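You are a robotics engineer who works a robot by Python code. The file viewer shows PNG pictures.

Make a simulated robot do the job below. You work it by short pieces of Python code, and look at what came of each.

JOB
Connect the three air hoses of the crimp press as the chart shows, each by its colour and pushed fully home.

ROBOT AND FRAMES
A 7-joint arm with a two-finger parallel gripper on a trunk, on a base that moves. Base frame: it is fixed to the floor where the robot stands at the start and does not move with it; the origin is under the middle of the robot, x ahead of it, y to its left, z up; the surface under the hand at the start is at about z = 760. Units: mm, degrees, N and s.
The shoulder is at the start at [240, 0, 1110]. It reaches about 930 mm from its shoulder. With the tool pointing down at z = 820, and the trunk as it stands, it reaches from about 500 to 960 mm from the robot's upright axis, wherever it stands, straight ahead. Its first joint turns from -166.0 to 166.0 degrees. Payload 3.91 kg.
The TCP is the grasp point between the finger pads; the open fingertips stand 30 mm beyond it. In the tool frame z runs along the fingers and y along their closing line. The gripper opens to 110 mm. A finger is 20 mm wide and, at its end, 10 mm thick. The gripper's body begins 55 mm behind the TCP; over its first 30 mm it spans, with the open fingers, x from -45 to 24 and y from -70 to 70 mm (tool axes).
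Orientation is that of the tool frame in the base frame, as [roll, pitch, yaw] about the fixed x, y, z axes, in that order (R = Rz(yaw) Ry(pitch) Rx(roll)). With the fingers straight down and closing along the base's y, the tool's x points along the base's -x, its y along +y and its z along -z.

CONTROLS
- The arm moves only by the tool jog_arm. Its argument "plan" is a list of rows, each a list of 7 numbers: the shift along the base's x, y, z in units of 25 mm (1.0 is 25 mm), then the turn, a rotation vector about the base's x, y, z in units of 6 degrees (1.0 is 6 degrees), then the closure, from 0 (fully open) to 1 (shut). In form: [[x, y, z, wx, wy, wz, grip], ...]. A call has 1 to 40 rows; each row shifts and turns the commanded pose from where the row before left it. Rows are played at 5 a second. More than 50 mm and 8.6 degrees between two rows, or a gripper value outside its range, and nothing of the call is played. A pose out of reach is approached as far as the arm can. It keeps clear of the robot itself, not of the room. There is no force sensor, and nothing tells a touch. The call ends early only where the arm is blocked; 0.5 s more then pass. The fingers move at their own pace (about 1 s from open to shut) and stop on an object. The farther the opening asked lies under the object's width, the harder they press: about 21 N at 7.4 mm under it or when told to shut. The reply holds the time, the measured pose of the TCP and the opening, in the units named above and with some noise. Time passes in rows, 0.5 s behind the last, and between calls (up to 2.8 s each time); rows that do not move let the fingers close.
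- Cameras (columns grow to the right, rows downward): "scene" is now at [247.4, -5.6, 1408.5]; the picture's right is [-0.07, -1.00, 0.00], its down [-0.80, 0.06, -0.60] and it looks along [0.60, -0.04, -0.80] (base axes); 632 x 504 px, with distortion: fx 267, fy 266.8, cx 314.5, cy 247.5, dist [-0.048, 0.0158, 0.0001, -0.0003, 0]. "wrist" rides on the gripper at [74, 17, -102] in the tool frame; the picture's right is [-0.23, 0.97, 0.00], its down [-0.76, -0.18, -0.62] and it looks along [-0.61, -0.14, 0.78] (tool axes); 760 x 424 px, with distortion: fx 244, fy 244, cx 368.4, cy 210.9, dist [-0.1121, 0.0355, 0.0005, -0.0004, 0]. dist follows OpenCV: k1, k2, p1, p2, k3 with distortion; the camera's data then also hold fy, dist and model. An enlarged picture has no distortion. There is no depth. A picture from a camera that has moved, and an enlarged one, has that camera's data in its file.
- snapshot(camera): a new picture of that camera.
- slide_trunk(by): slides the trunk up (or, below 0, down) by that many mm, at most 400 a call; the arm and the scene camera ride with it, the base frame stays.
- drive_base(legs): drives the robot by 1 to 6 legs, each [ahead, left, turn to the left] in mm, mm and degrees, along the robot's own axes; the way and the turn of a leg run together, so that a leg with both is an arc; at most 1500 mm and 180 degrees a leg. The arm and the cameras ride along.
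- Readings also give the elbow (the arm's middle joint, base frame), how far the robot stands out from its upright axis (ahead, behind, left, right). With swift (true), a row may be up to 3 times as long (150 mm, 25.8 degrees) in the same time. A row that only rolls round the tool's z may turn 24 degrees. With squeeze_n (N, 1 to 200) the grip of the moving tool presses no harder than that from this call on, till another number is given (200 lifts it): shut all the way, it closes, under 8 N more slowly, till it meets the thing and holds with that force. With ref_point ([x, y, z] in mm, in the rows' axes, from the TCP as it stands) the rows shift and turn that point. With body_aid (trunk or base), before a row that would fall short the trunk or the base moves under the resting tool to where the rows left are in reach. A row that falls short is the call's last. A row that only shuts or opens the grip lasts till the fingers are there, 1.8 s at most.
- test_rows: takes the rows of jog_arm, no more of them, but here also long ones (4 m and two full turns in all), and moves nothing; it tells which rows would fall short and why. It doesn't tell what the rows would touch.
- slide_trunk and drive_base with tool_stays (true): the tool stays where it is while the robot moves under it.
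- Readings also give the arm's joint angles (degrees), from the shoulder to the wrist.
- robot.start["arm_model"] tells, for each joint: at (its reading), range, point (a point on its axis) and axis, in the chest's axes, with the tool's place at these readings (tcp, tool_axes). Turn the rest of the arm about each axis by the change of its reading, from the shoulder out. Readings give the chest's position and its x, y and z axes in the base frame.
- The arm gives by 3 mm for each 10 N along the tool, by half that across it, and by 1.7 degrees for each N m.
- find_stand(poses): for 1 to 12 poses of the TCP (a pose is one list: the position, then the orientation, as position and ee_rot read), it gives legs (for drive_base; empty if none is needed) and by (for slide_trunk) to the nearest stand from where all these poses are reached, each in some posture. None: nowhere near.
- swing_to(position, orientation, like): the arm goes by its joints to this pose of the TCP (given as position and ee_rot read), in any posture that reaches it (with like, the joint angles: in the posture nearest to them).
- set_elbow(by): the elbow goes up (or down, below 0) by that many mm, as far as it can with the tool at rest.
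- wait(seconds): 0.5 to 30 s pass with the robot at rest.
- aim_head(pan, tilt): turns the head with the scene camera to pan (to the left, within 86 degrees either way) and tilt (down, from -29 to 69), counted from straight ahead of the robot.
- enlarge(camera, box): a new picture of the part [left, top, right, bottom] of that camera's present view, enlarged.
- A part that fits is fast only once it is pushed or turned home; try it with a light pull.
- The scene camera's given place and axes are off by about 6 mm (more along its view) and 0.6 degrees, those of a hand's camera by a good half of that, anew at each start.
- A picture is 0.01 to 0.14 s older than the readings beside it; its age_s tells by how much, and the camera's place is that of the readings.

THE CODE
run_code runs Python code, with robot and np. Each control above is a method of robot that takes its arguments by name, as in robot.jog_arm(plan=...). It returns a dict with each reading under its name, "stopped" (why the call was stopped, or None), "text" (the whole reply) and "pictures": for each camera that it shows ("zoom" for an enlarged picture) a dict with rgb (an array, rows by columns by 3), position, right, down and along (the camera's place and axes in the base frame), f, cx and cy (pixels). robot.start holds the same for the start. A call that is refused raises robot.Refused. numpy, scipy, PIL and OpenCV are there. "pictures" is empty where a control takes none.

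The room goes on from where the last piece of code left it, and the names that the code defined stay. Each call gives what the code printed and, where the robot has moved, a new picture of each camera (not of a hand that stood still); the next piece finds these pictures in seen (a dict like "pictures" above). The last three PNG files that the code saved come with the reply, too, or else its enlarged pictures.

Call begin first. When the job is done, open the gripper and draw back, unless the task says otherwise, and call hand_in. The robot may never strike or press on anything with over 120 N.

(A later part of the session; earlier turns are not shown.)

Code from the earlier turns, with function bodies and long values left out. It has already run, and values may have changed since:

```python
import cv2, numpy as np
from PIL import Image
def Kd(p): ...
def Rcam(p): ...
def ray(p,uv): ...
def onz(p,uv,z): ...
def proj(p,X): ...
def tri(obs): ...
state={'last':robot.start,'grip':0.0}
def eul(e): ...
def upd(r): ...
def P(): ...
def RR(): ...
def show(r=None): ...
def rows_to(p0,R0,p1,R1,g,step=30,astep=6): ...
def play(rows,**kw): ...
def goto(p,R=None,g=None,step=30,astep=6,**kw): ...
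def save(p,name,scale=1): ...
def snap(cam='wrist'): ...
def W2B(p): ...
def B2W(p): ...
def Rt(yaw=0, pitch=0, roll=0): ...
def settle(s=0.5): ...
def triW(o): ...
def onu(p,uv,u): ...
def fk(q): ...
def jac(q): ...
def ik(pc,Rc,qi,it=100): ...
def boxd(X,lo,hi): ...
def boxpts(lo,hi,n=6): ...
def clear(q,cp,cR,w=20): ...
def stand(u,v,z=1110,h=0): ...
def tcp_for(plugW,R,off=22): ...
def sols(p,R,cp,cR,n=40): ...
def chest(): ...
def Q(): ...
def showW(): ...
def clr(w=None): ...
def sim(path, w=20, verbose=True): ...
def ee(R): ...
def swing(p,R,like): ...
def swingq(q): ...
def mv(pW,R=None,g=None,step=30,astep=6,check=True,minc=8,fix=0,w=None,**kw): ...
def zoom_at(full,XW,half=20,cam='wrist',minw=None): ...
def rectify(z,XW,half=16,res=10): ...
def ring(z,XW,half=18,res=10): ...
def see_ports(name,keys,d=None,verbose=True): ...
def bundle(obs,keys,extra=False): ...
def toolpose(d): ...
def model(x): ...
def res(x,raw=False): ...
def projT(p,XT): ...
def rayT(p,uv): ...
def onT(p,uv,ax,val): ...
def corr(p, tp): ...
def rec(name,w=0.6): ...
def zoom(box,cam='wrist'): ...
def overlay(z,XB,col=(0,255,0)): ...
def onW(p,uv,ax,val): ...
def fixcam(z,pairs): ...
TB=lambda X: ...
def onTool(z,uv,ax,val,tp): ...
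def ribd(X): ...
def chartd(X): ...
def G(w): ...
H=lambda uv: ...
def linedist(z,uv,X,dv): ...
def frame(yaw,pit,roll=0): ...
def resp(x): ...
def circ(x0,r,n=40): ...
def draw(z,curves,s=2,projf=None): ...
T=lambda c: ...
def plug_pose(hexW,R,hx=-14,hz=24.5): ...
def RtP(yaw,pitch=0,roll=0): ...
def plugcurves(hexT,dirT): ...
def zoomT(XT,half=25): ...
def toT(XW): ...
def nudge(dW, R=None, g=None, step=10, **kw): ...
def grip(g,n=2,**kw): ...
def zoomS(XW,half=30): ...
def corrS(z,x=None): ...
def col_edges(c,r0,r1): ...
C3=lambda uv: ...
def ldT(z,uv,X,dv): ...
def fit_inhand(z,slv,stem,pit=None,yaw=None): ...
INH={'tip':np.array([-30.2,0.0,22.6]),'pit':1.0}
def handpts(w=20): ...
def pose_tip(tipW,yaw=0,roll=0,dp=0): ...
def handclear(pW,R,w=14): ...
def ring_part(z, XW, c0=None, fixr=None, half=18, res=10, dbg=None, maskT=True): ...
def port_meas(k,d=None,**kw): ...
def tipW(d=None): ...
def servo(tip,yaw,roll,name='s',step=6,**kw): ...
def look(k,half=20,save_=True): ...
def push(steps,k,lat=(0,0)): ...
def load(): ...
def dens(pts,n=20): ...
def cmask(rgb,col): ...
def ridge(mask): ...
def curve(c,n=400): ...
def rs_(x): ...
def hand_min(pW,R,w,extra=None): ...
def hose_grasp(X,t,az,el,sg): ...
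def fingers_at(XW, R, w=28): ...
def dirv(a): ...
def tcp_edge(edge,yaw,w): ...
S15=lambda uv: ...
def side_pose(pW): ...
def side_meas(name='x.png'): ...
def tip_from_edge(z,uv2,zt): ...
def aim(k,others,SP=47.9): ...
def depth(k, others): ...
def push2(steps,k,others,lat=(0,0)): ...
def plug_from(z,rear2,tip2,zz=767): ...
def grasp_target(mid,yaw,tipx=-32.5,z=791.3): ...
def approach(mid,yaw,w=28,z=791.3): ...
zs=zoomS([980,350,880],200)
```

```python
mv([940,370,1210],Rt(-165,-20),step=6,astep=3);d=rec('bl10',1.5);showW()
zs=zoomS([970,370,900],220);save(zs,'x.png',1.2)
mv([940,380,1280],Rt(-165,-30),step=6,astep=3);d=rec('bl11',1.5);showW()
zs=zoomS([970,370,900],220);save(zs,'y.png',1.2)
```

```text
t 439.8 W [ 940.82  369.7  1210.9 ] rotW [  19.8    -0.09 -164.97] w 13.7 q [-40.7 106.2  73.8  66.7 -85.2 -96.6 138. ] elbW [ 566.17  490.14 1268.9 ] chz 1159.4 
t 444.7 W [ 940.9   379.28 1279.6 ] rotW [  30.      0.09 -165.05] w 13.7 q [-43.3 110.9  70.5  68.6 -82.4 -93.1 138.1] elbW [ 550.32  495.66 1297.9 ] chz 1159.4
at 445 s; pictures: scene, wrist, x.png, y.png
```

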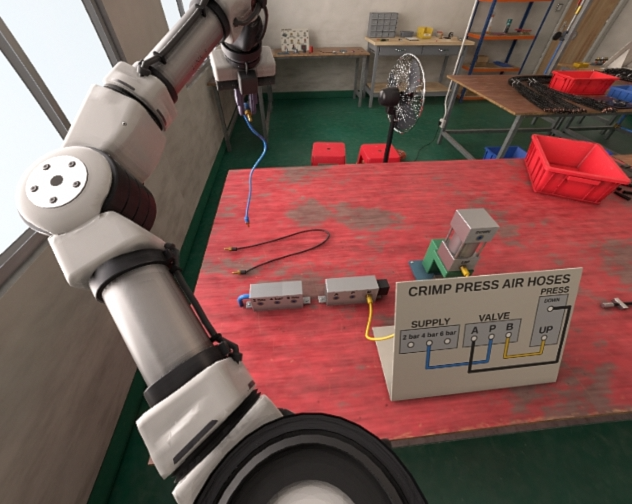

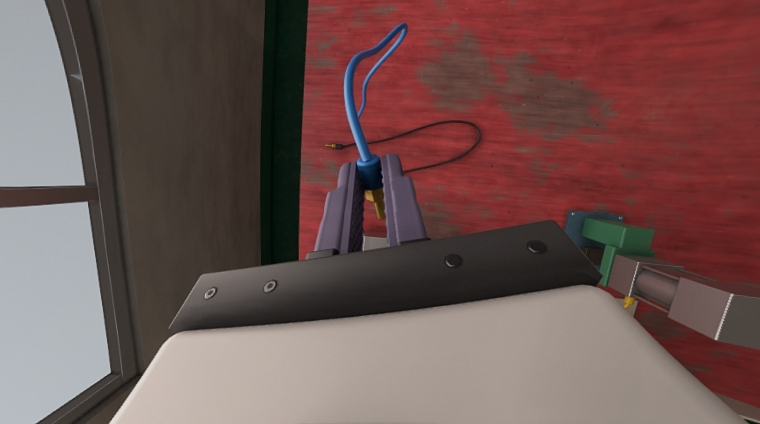

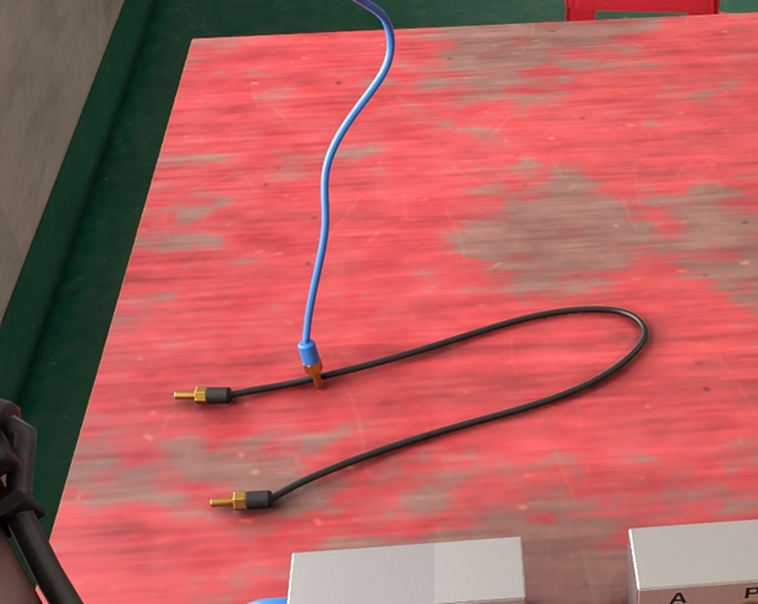

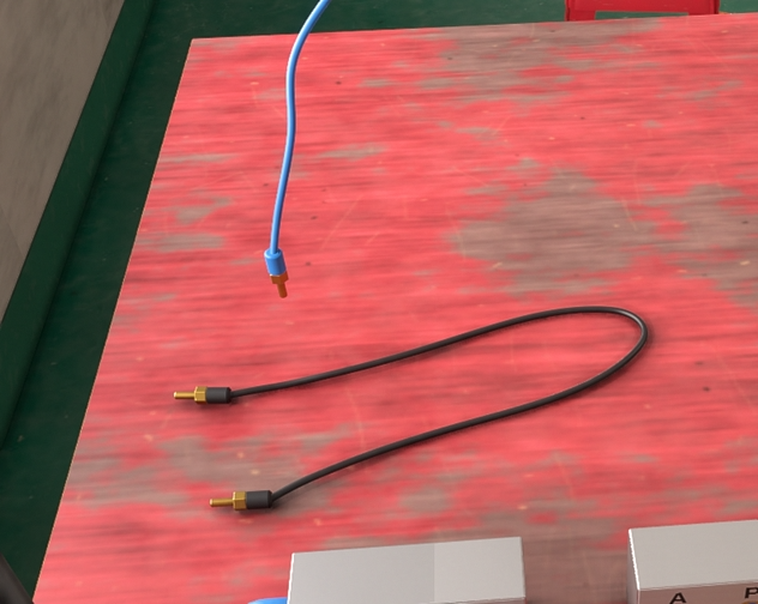

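```python
def spin(deg,n=None):
    ax=RR().apply([0,0,1]);n=n or int(np.ceil(abs(deg)/6))
    return play([[0,0,0]+list(ax*deg/n/6)+[state['grip']]]*n)
mv([930,330,1305],RR(),step=8);spin(-165);showW()
mv([780,300,1305],Rt(0,30),step=8,astep=3);d=rec('bl12',1.0);showW()
zs=zoomS([760,300,1000],260);save(zs,'x.png',1.2)
```

```text
t 453.0 W [ 929.27  331.44 1306.  ] rotW [-29.36   7.33   1.81] w 13.7 q [ -37.7  109.9   64.1   68.8  -77.  -100.4  -30.1] elbW [ 570.97  469.94 1297.  ] chz 1158.4 
t 458.5 W [ 779.29  299.04 1303.5 ] rotW [-29.7   0.    0.2] w 13.7 q [ -53.7  106.8   52.4  101.7  -91.1 -104.3  -51.5] elbW [ 507.76  547.43 1281.7 ] chz 1158.0
at 459 s; pictures: scene, wrist, x.png
```

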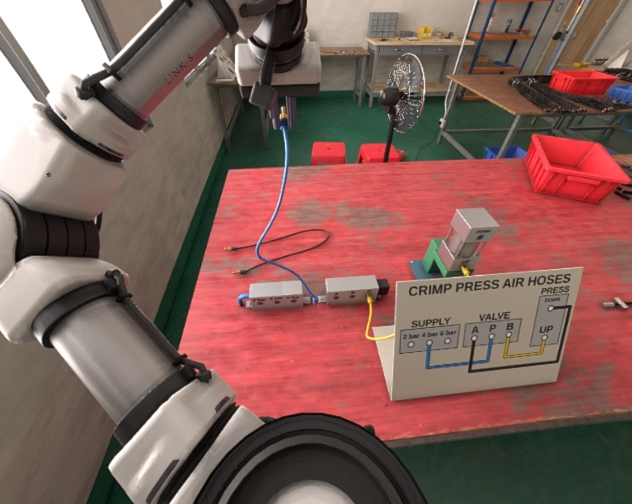

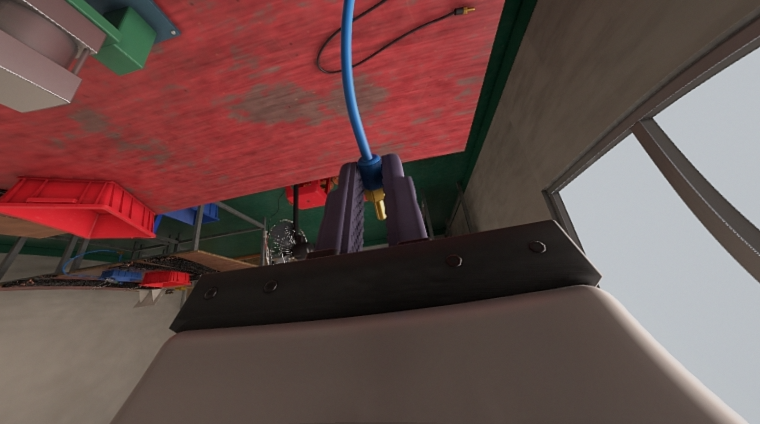

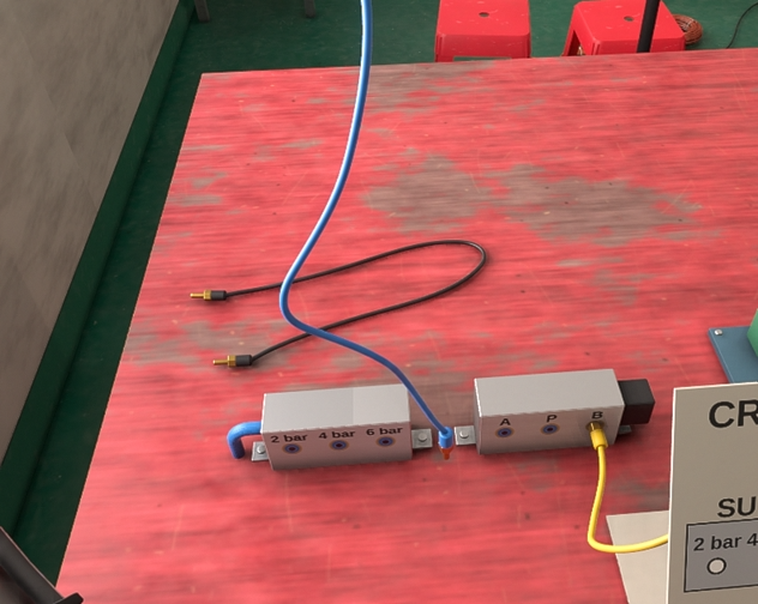

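```python
mv([750,290,1200],Rt(0,25),step=8,astep=3);mv([730,300,1100],Rt(0,12),step=8,astep=3);d=rec('bl13',1.0);showW()
zs=zoomS([640,300,850],220);save(zs,'x.png',1.2)
mv([715,330,1000],Rt(5,0),step=8,astep=3);d=rec('bl14',1.0);showW()
zs=zoomS([620,300,820],220);save(zs,'y.png',1.2)
```

```text
t 466.4 W [ 729.91  300.73 1101.1 ] rotW [-11.8  -0.   -0. ] w 13.7 q [-60.4  95.1  70.5 118.7 -93.8 -98.5 -59.2] elbW [ 490.53  590.31 1204.  ] chz 1160.3 
t 470.9 W [714.33 330.28 999.7 ] rotW [-0.2  0.1  5.3] w 13.7 q [-63.2  89.   81.1 117.4 -92.9 -98.3 -59.8] elbW [ 480.71  600.29 1152.9 ] chz 1152.2
at 471 s; pictures: scene, wrist, x.png, y.png
```

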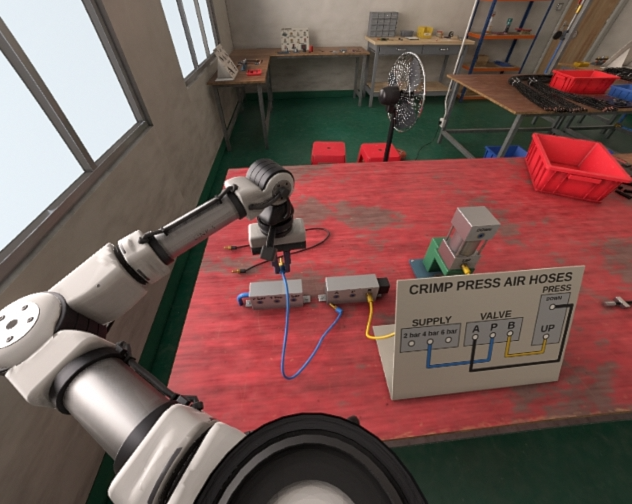

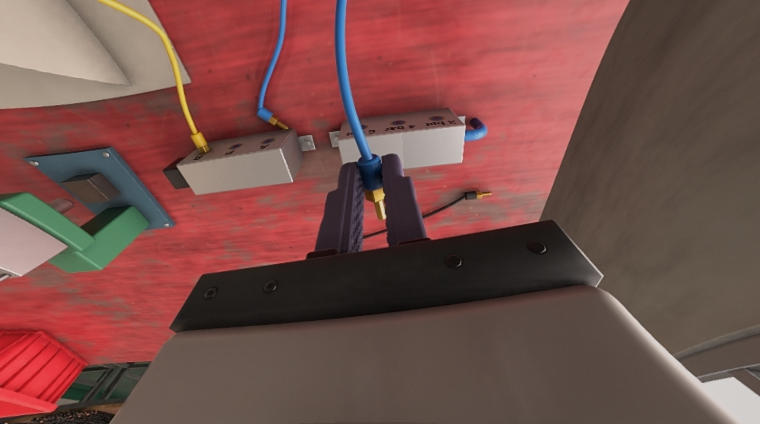

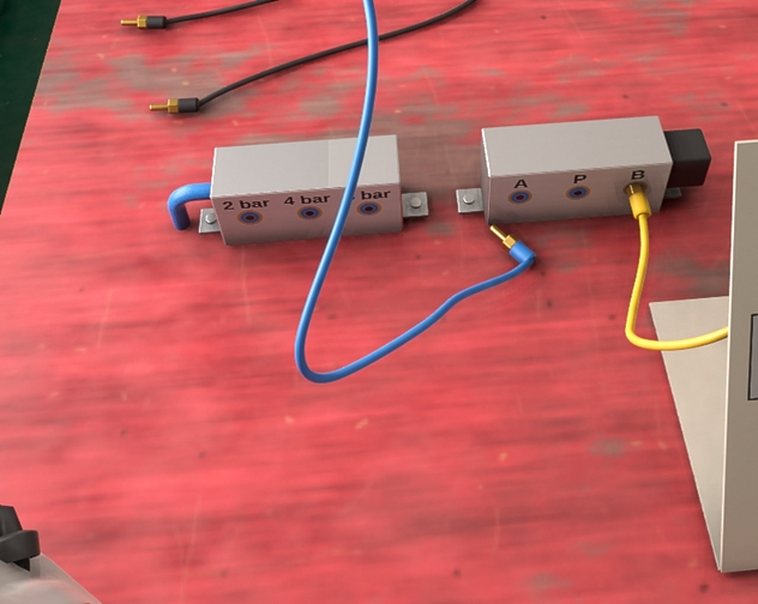

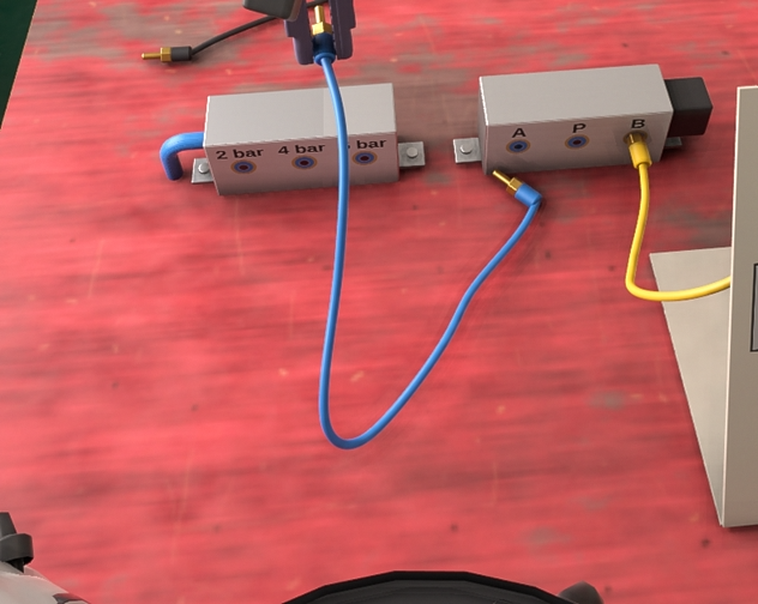

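```python
def side_meas(name='x.png'):
    d=state['view'];tp=d['tp'];zs=zoomS(B2W(tp[0]+tp[1].apply([-5,0,15])),10);zc=corrS(zs)
    xs=np.arange(-40,25,0.05);zz=np.arange(8,48,0.05);XX,ZZ=np.meshgrid(xs,zz)
    uv=proj(zc,tp[0]+tp[1].apply(np.stack([XX.ravel(),np.zeros(XX.size),ZZ.ravel()],1))).reshape(len(zz),len(xs),2).astype(np.float32)
    im=cv2.remap(zs['rgb'],uv[...,0],uv[...,1],cv2.INTER_CUBIC);Image.fromarray(im).save(name);return im
a=side_pose([730,400,1010]);print(a)
mv([730,400,1010],Rt(a[0],0,a[1]),step=10,astep=4);d=rec('h4');showW()
im=side_meas();zg=zoomT([-8,0,24],25);save(zg,'y.png',2)
```

```text
[87.15  4.74]
t 476.1 W [ 731.15  398.59 1009.8 ] rotW [ 0.   4.6 87. ] w 13.7 q [ -67.2   91.8   82.5  108.7  -97.1 -100.1 -129.6] elbW [ 458.89  611.66 1170.6 ] chz 1154.4
at 476 s; pictures: scene, wrist, x.png, y.png
```

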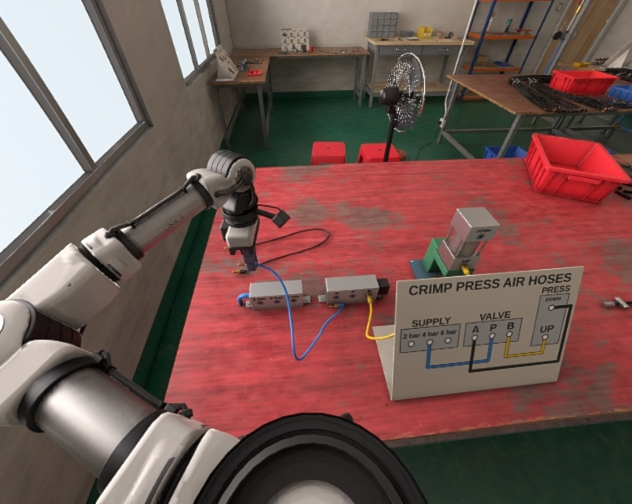

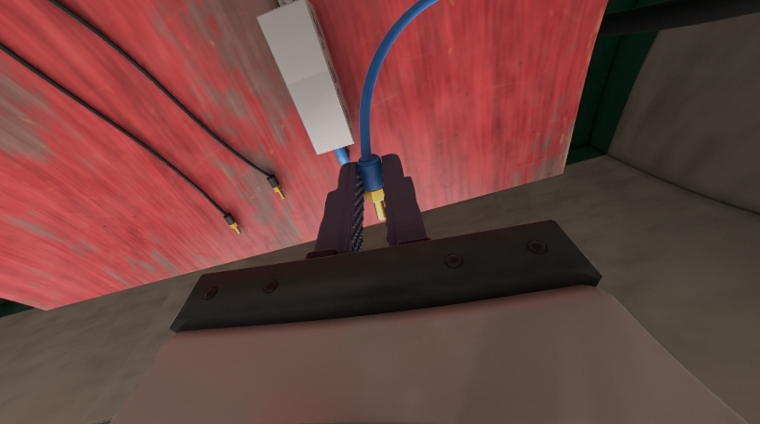

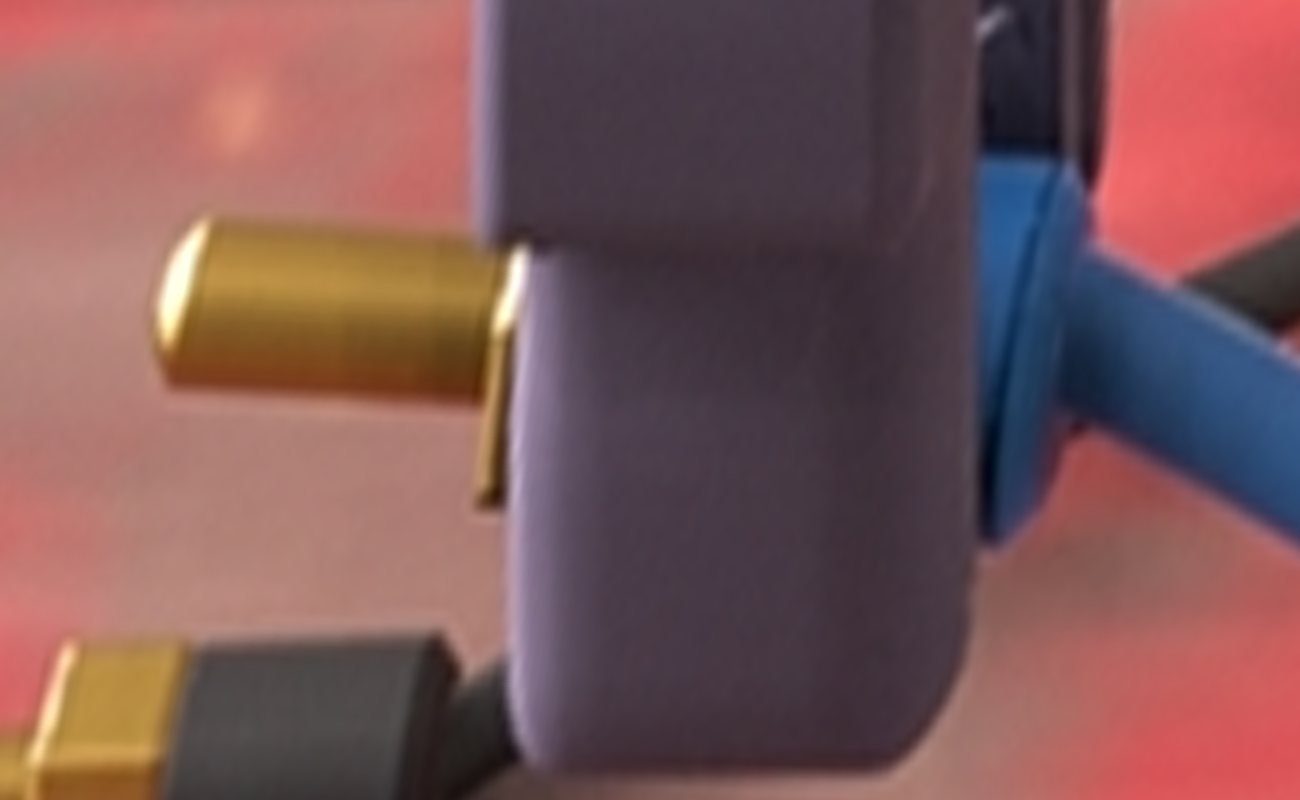

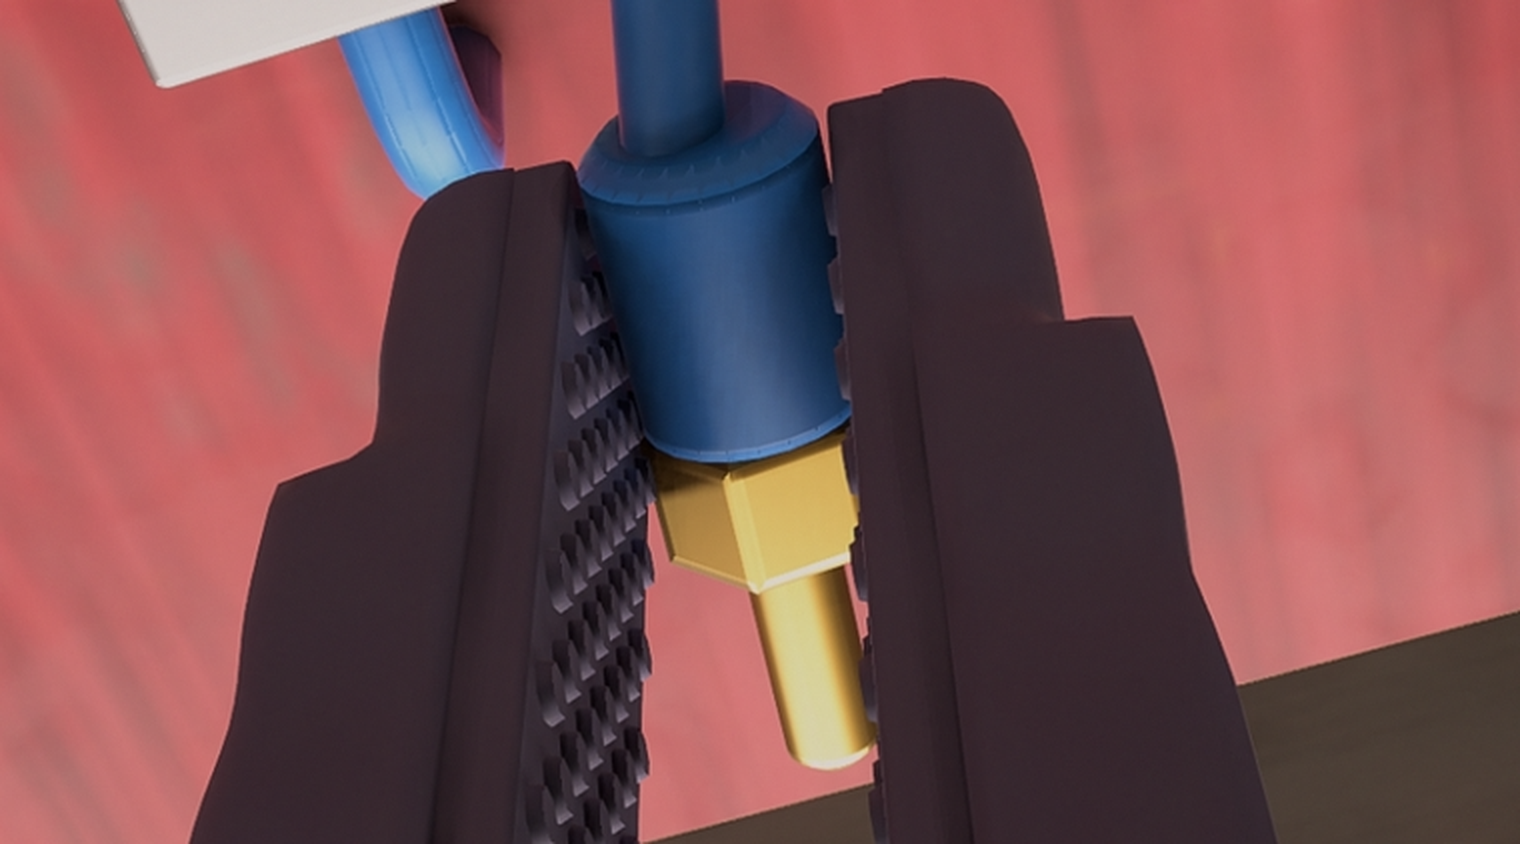

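```python
t_,dy=tip_from_edge(zg,(833,769),22.8);print(t_,dy)
INH['tip']=t_;INH['pit']=3.4
mv([710,375,930],Rt(25),step=12,astep=5);mv(*pose_tip([725,361,830],0,0),step=10,astep=4);mv(*pose_tip([736,360.5,800],0,0),step=8,minc=5)
d=rec('f0');showW();e=aim('4',['6','2'])
```

```text
[-32.66   0.    22.8 ] 0.11252786500267398
t 483.4 W [704.2  360.85 823.  ] rotW [ 3.5  -0.3   0.02] w 13.7 q [-67.4  78.3 101.7 113.2 -77.4 -86.2 -47.8] elbW [ 451.03  604.41 1075.7 ] chz 1154.3 
ring-tip [11.3   0.91  0.51] n 54 | by size [10.75  1.02  1.17] tip [735.5  360.26 798.41]
    2 [746.8  409.09 799.11] r 7.515 n 120 size scale 1.0046
scales [0.9997] => ring-tip [11.26  0.91  0.55]
at 483 s; pictures: scene, wrist, y.png, x.png
```

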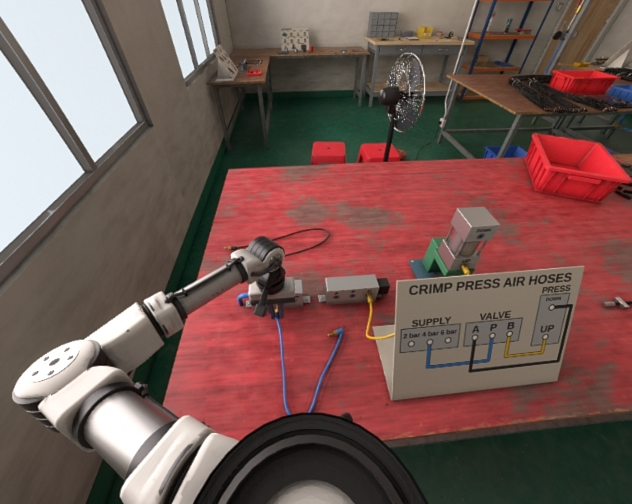

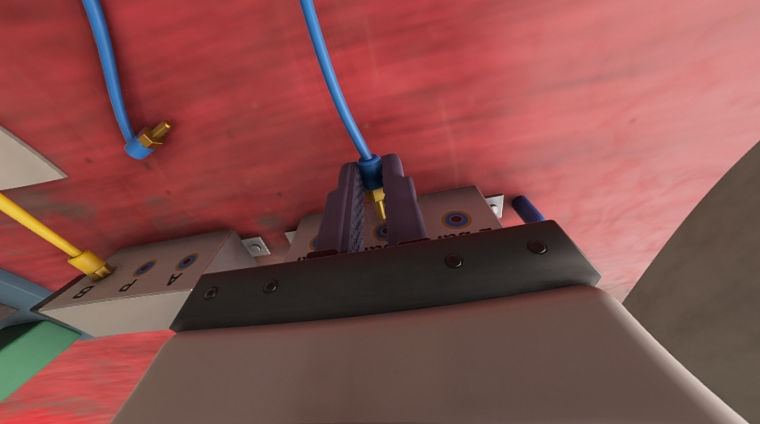

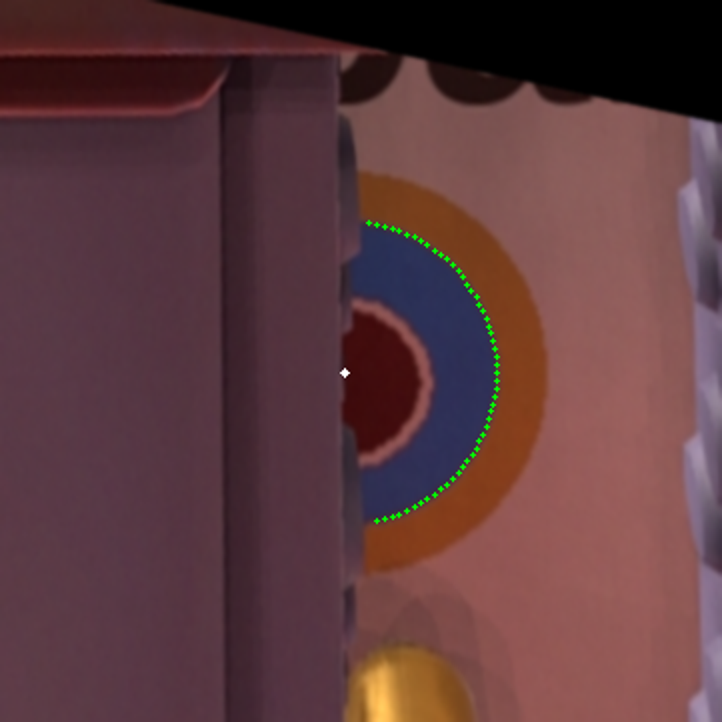

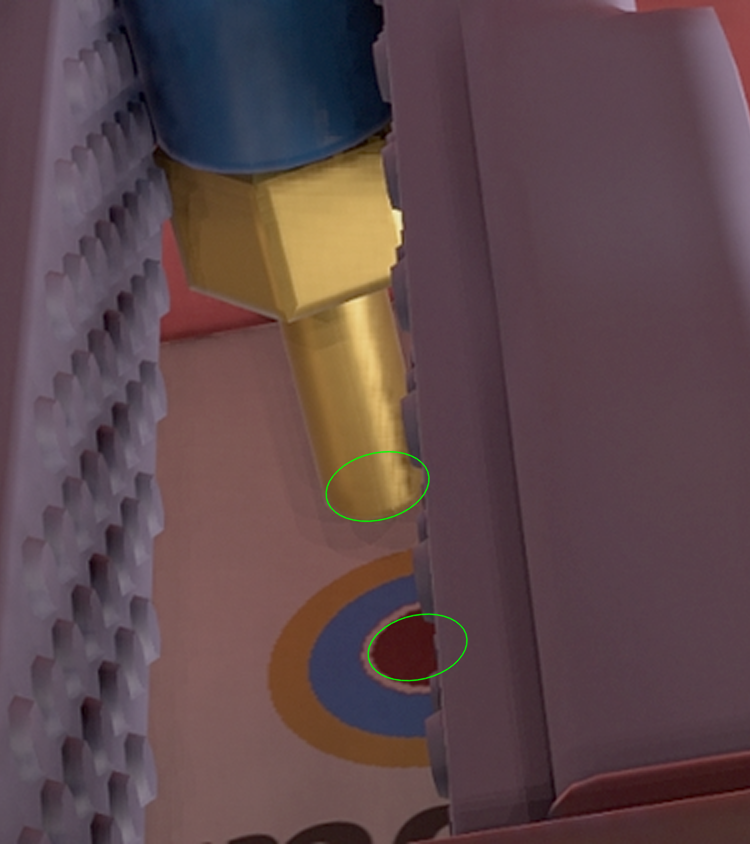

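```python
nudge([9.0,0.9,0.4]); settle(0.6)
print(aim('4',['6','2']))
showW(); print(load())
```

```text
ring-tip [ 11.3   -2.03 -10.92] n 34 | by size [ 2.11 -0.14  0.53] tip [735.5  360.26 798.41]
    2 [746.8  410.6  787.15] r 8.114 n 85 size scale 0.9304
scales [0.9148] => ring-tip [ 2.01 -0.5   1.24]
[ 2.01 -0.5   1.24]
t 484.7 W [713.02 360.21 824.2 ] rotW [ 3.5  -0.3   0.02] w 13.7 q [-66.5  78.3 101.1 111.6 -77.7 -86.3 -47. ] elbW [ 461.92  599.92 1075.1 ] chz 1154.3 
('tilt', array([0., 0.]), 'fk-pos', array([0.81, 1.53, 0.61]))
at 485 s; pictures: scene, wrist, y.png, x.png
```

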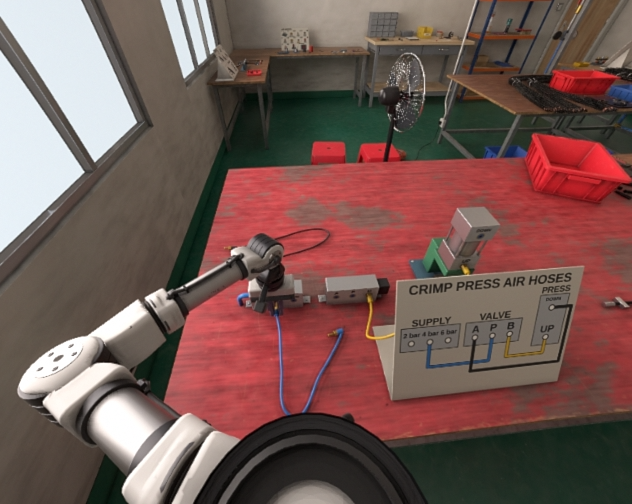

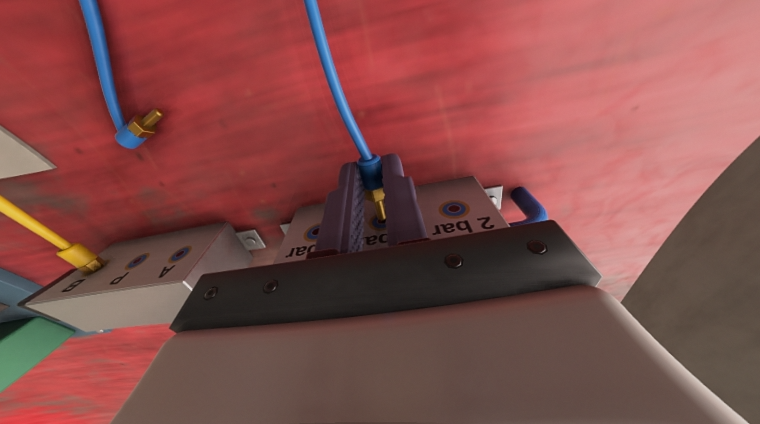

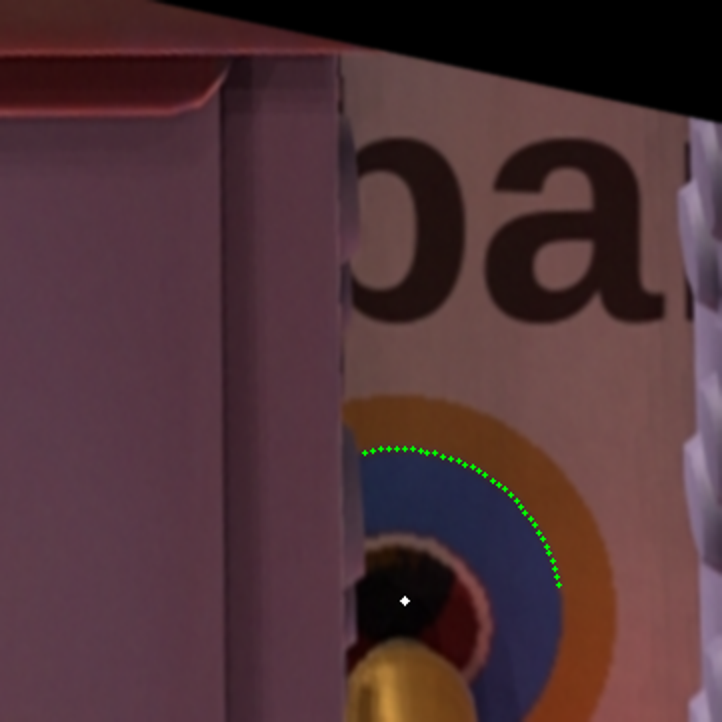

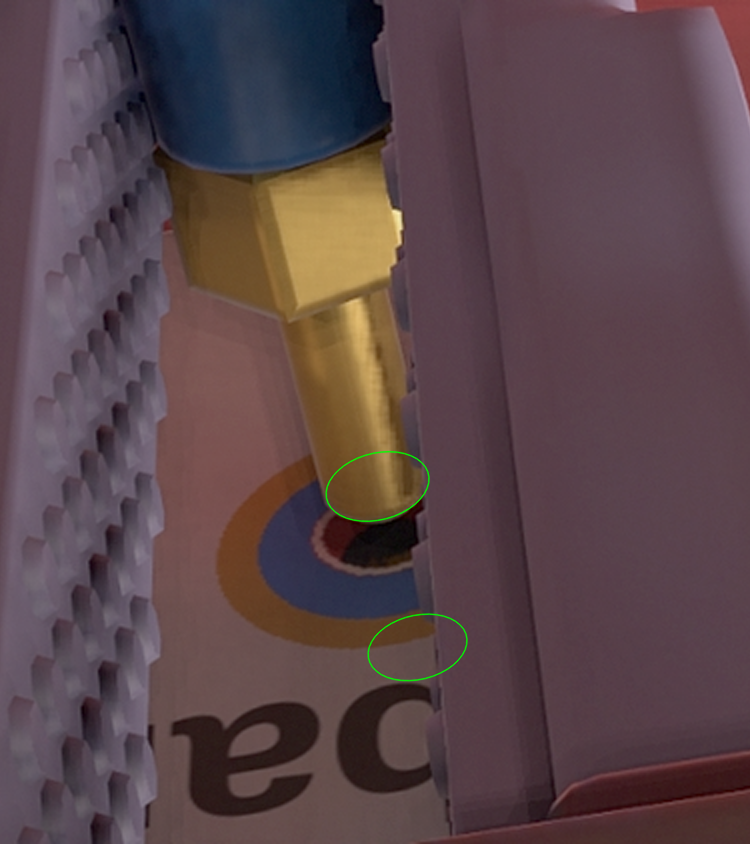

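```python
import inspect
rec('b4',13.7)
print(aim('4',['2']))
showW(); print(load())
```

```text
ring-tip [ 2.41 -0.24  0.19] n 31 | by size [ 1.91 -0.13  0.82] tip [744.39 361.17 799.19]
    2 [746.8  408.65 799.54] r 7.495 n 120 size scale 1.0074
scales [1.0038] => ring-tip [ 2.79 -0.3  -0.31]
[ 2.79 -0.3  -0.31]
t 498.4 W [712.99 360.3  824.2 ] rotW [ 3.5  -0.3   0.02] w 13.7 q [-66.5  78.3 101.1 111.6 -77.7 -86.4 -47. ] elbW [ 461.92  599.92 1075.1 ] chz 1154.3 
('tilt', array([0., 0.]), 'fk-pos', array([0.6 , 1.7 , 0.62]))
at 498 s; pictures: scene, wrist, y.png, x.png
```

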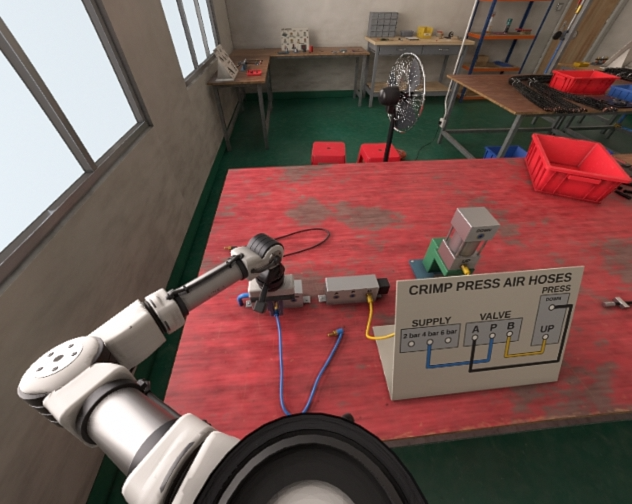

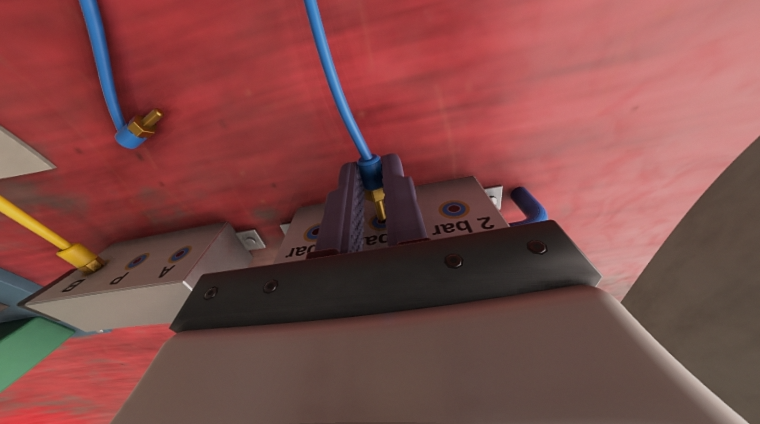

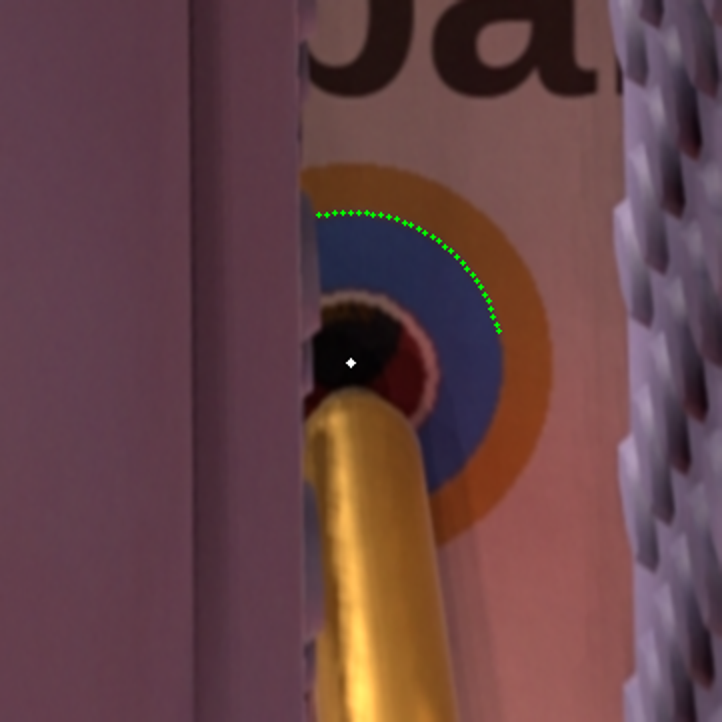

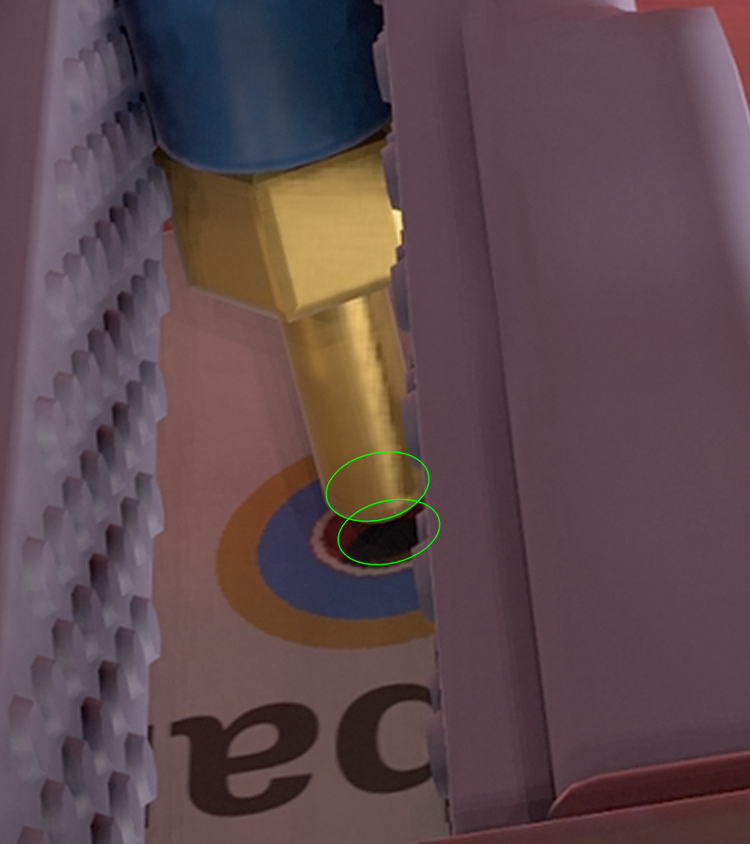

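```python
push2([6],'4',['2'],lat=(-0.2,0.1)); showW()
```

```text
6 ('tilt', array([-1.3,  0.6])) depth [-3.2   0.06 -1.26] w 13.7
t 500.2 W [720.52 361.04 825.5 ] rotW [ 3.5  -0.2   0.01] w 13.7 q [-65.6  78.2 100.7 110.3 -77.9 -86.5 -46.6] elbW [ 463.3   595.96 1073.2 ] chz 1154.3
at 500 s; pictures: scene, wrist, x.png
```

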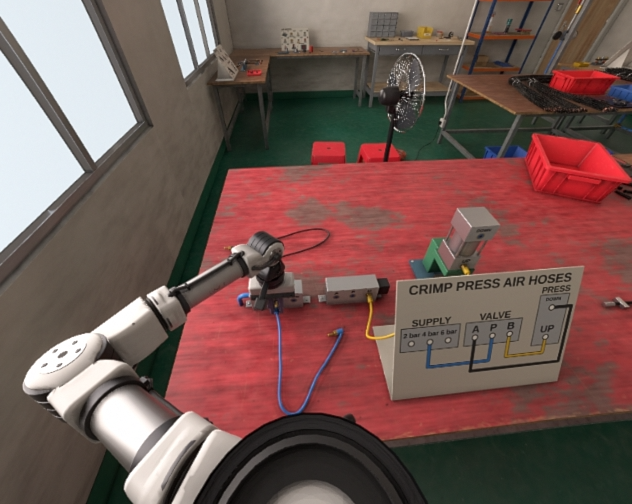

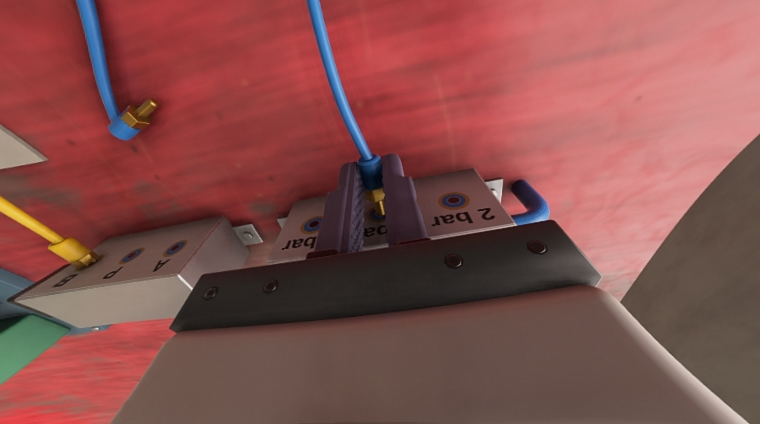

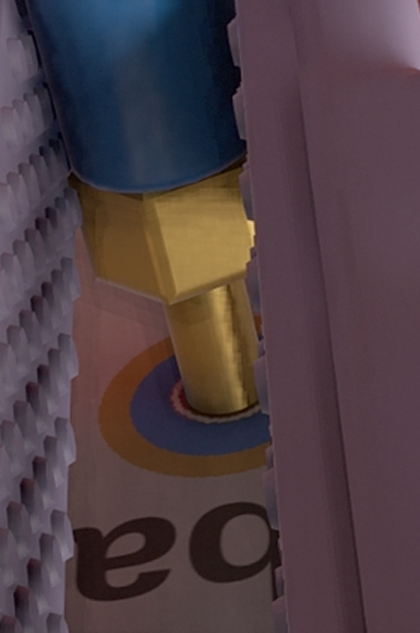

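```python
push2([9,5],'4',['2'],lat=(0,-0.3)); showW()
```

```text
9 ('tilt', array([-3.2,  0. ])) depth [-10.26   0.08  -1.12] w 13.6
5 ('tilt', array([-7.3, -0.2])) depth [-11.93   0.09  -1.11] w 13.6
t 504.1 W [728.72 361.36 826.1 ] rotW [ 4.2  -0.2  -0.09] w 13.6 q [-64.   79.1 100.6 107.9 -79.5 -86.3 -45.6] elbW [ 474.36  595.52 1078.1 ] chz 1152.5
at 504 s; pictures: scene, wrist, x.png
```

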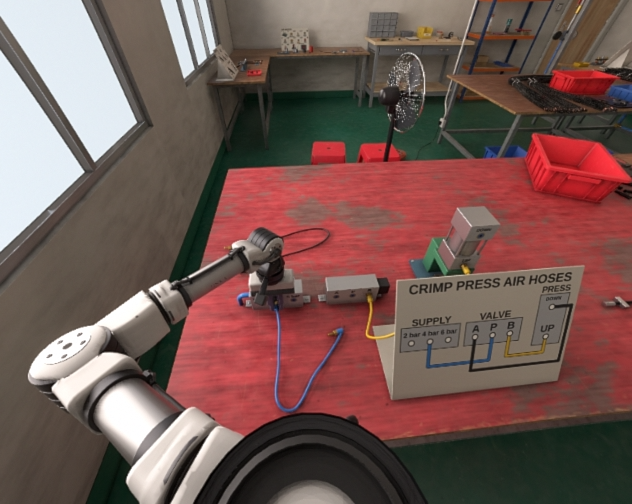

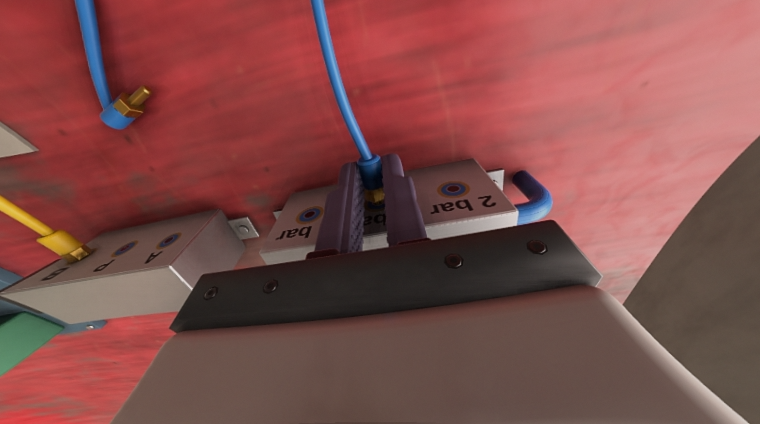

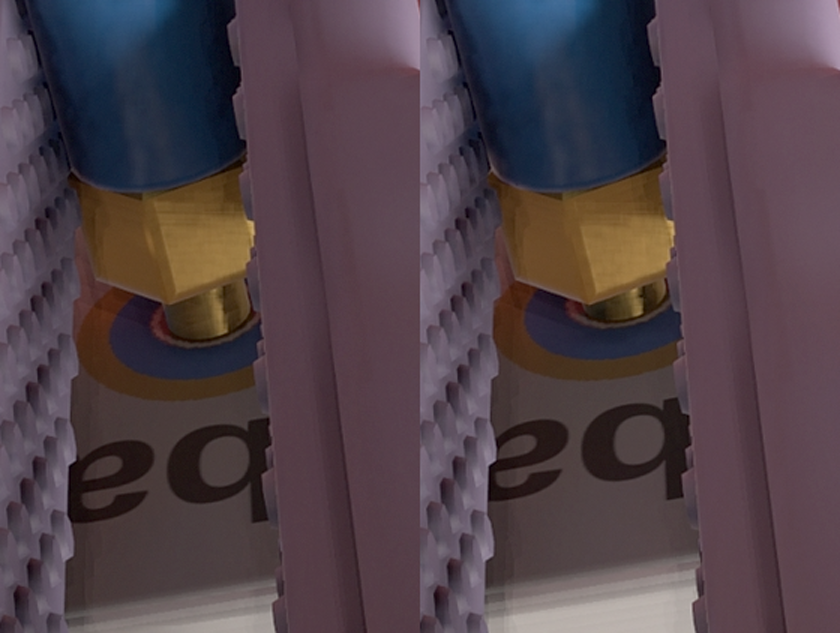

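```python
push2([4,2],'4',['2','6'],lat=(0,0)); showW()
```

```text
4 ('tilt', array([-6.6,  1. ])) depth [-17.18   0.06  -0.12] w 13.6
2 ('tilt', array([-11.7,   0.4])) depth [-17.48   0.06  -0.02] w 13.8
t 506.7 W [734.43 360.57 824.8 ] rotW [ 4.7  -0.4  -0.27] w 13.8 q [-63.1  78.9 100.3 106.5 -79.9 -86.6 -44.8] elbW [ 477.64  591.53 1079.1 ] chz 1152.2
at 507 s; pictures: scene, wrist, x.png
```

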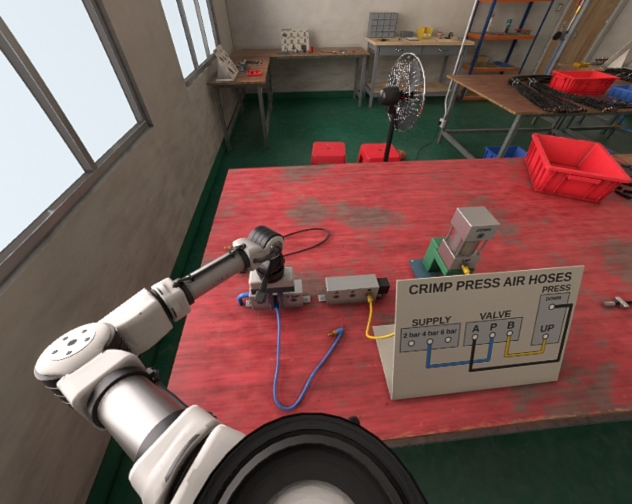

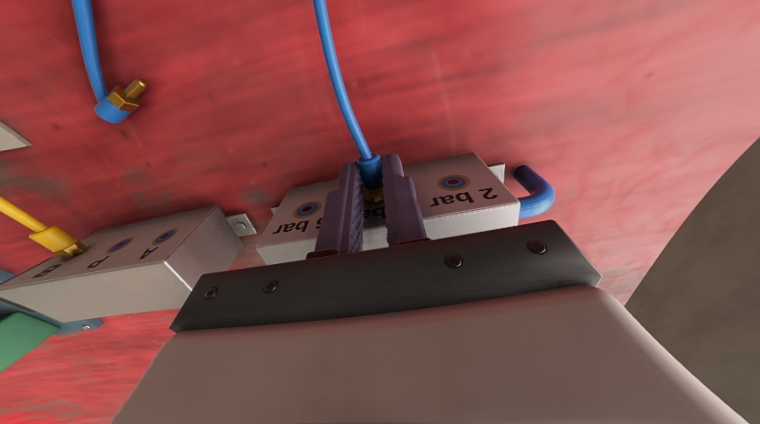

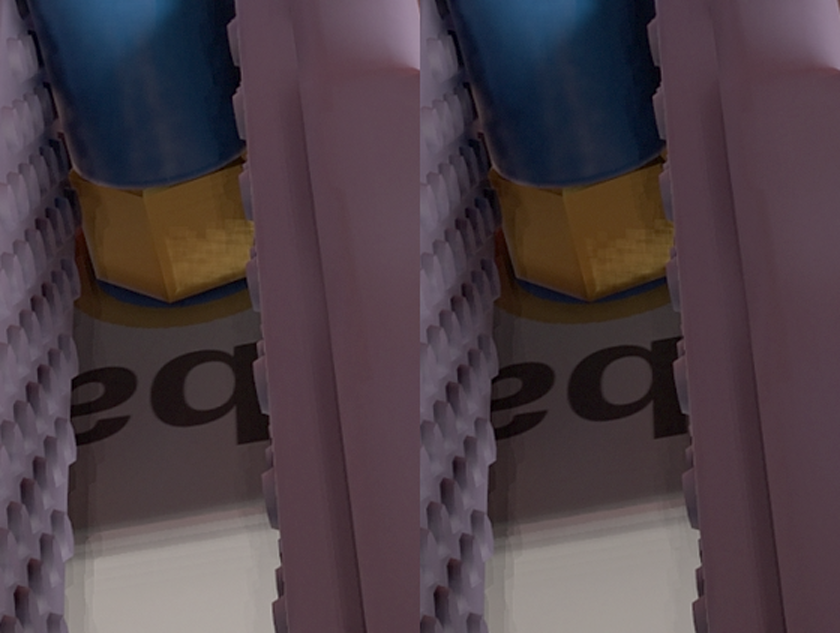

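```python
push2([-5.5,-4],'4',['2','6'],lat=(0,0)); showW()
```

```text
-5.5 ('tilt', array([-1.3,  0.6])) depth [-17.5    0.01  -0.5 ] w 13.8
-4 ('tilt', array([ 5.4, -0.4])) depth [-17.43  -0.04  -0.78] w 13.8
t 509.5 W [733.89 360.29 826.3 ] rotW [ 2.7  -0.3  -0.19] w 13.8 q [-64.3  78.7 100.3 108.3 -78.2 -85.5 -45.6] elbW [ 469.14  595.1  1074.4 ] chz 1153.3
at 510 s; pictures: scene, wrist, x.png
```

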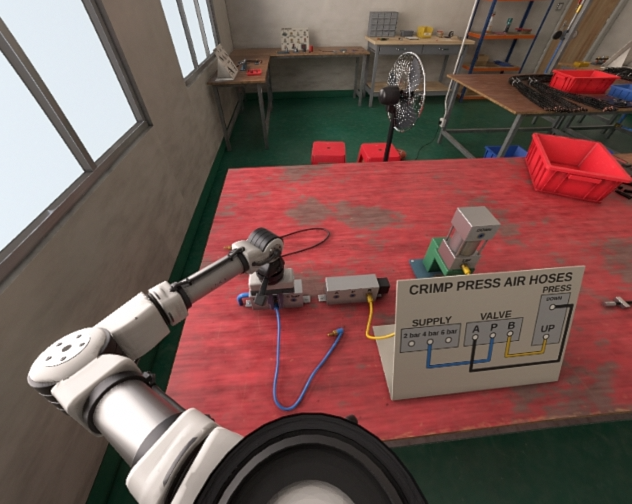

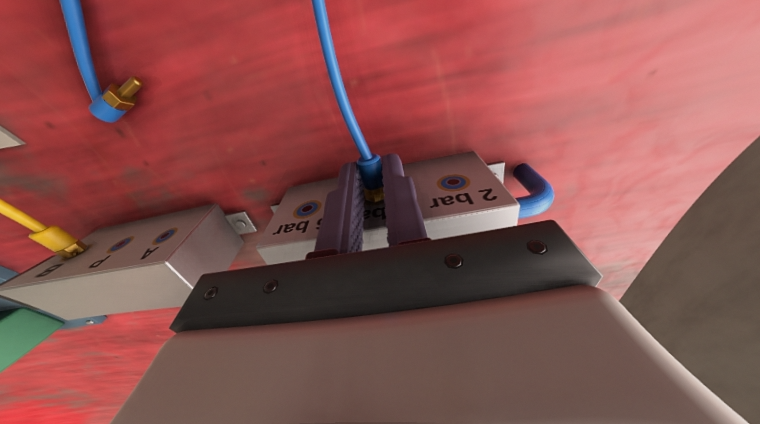

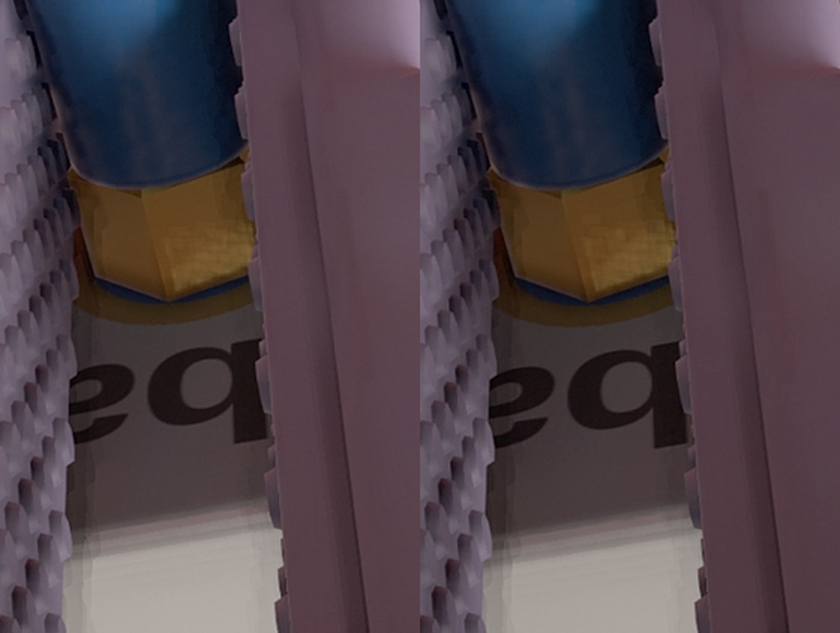

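```python
nudge([3.3,0,0],step=1.5); settle(0.4); print(load()[:2])
grip(G(24),3); INH['tip']=None
nudge([-4,0,0],step=2); nudge([0,0,45],step=10); showW()
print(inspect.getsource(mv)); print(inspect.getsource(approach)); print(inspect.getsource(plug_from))
```

```text
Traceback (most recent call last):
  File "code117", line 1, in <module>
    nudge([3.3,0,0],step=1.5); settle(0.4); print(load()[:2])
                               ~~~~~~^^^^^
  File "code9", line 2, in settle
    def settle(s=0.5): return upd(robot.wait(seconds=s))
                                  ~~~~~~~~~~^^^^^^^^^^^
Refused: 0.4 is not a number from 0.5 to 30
at 510 s; pictures: scene, wrist
```

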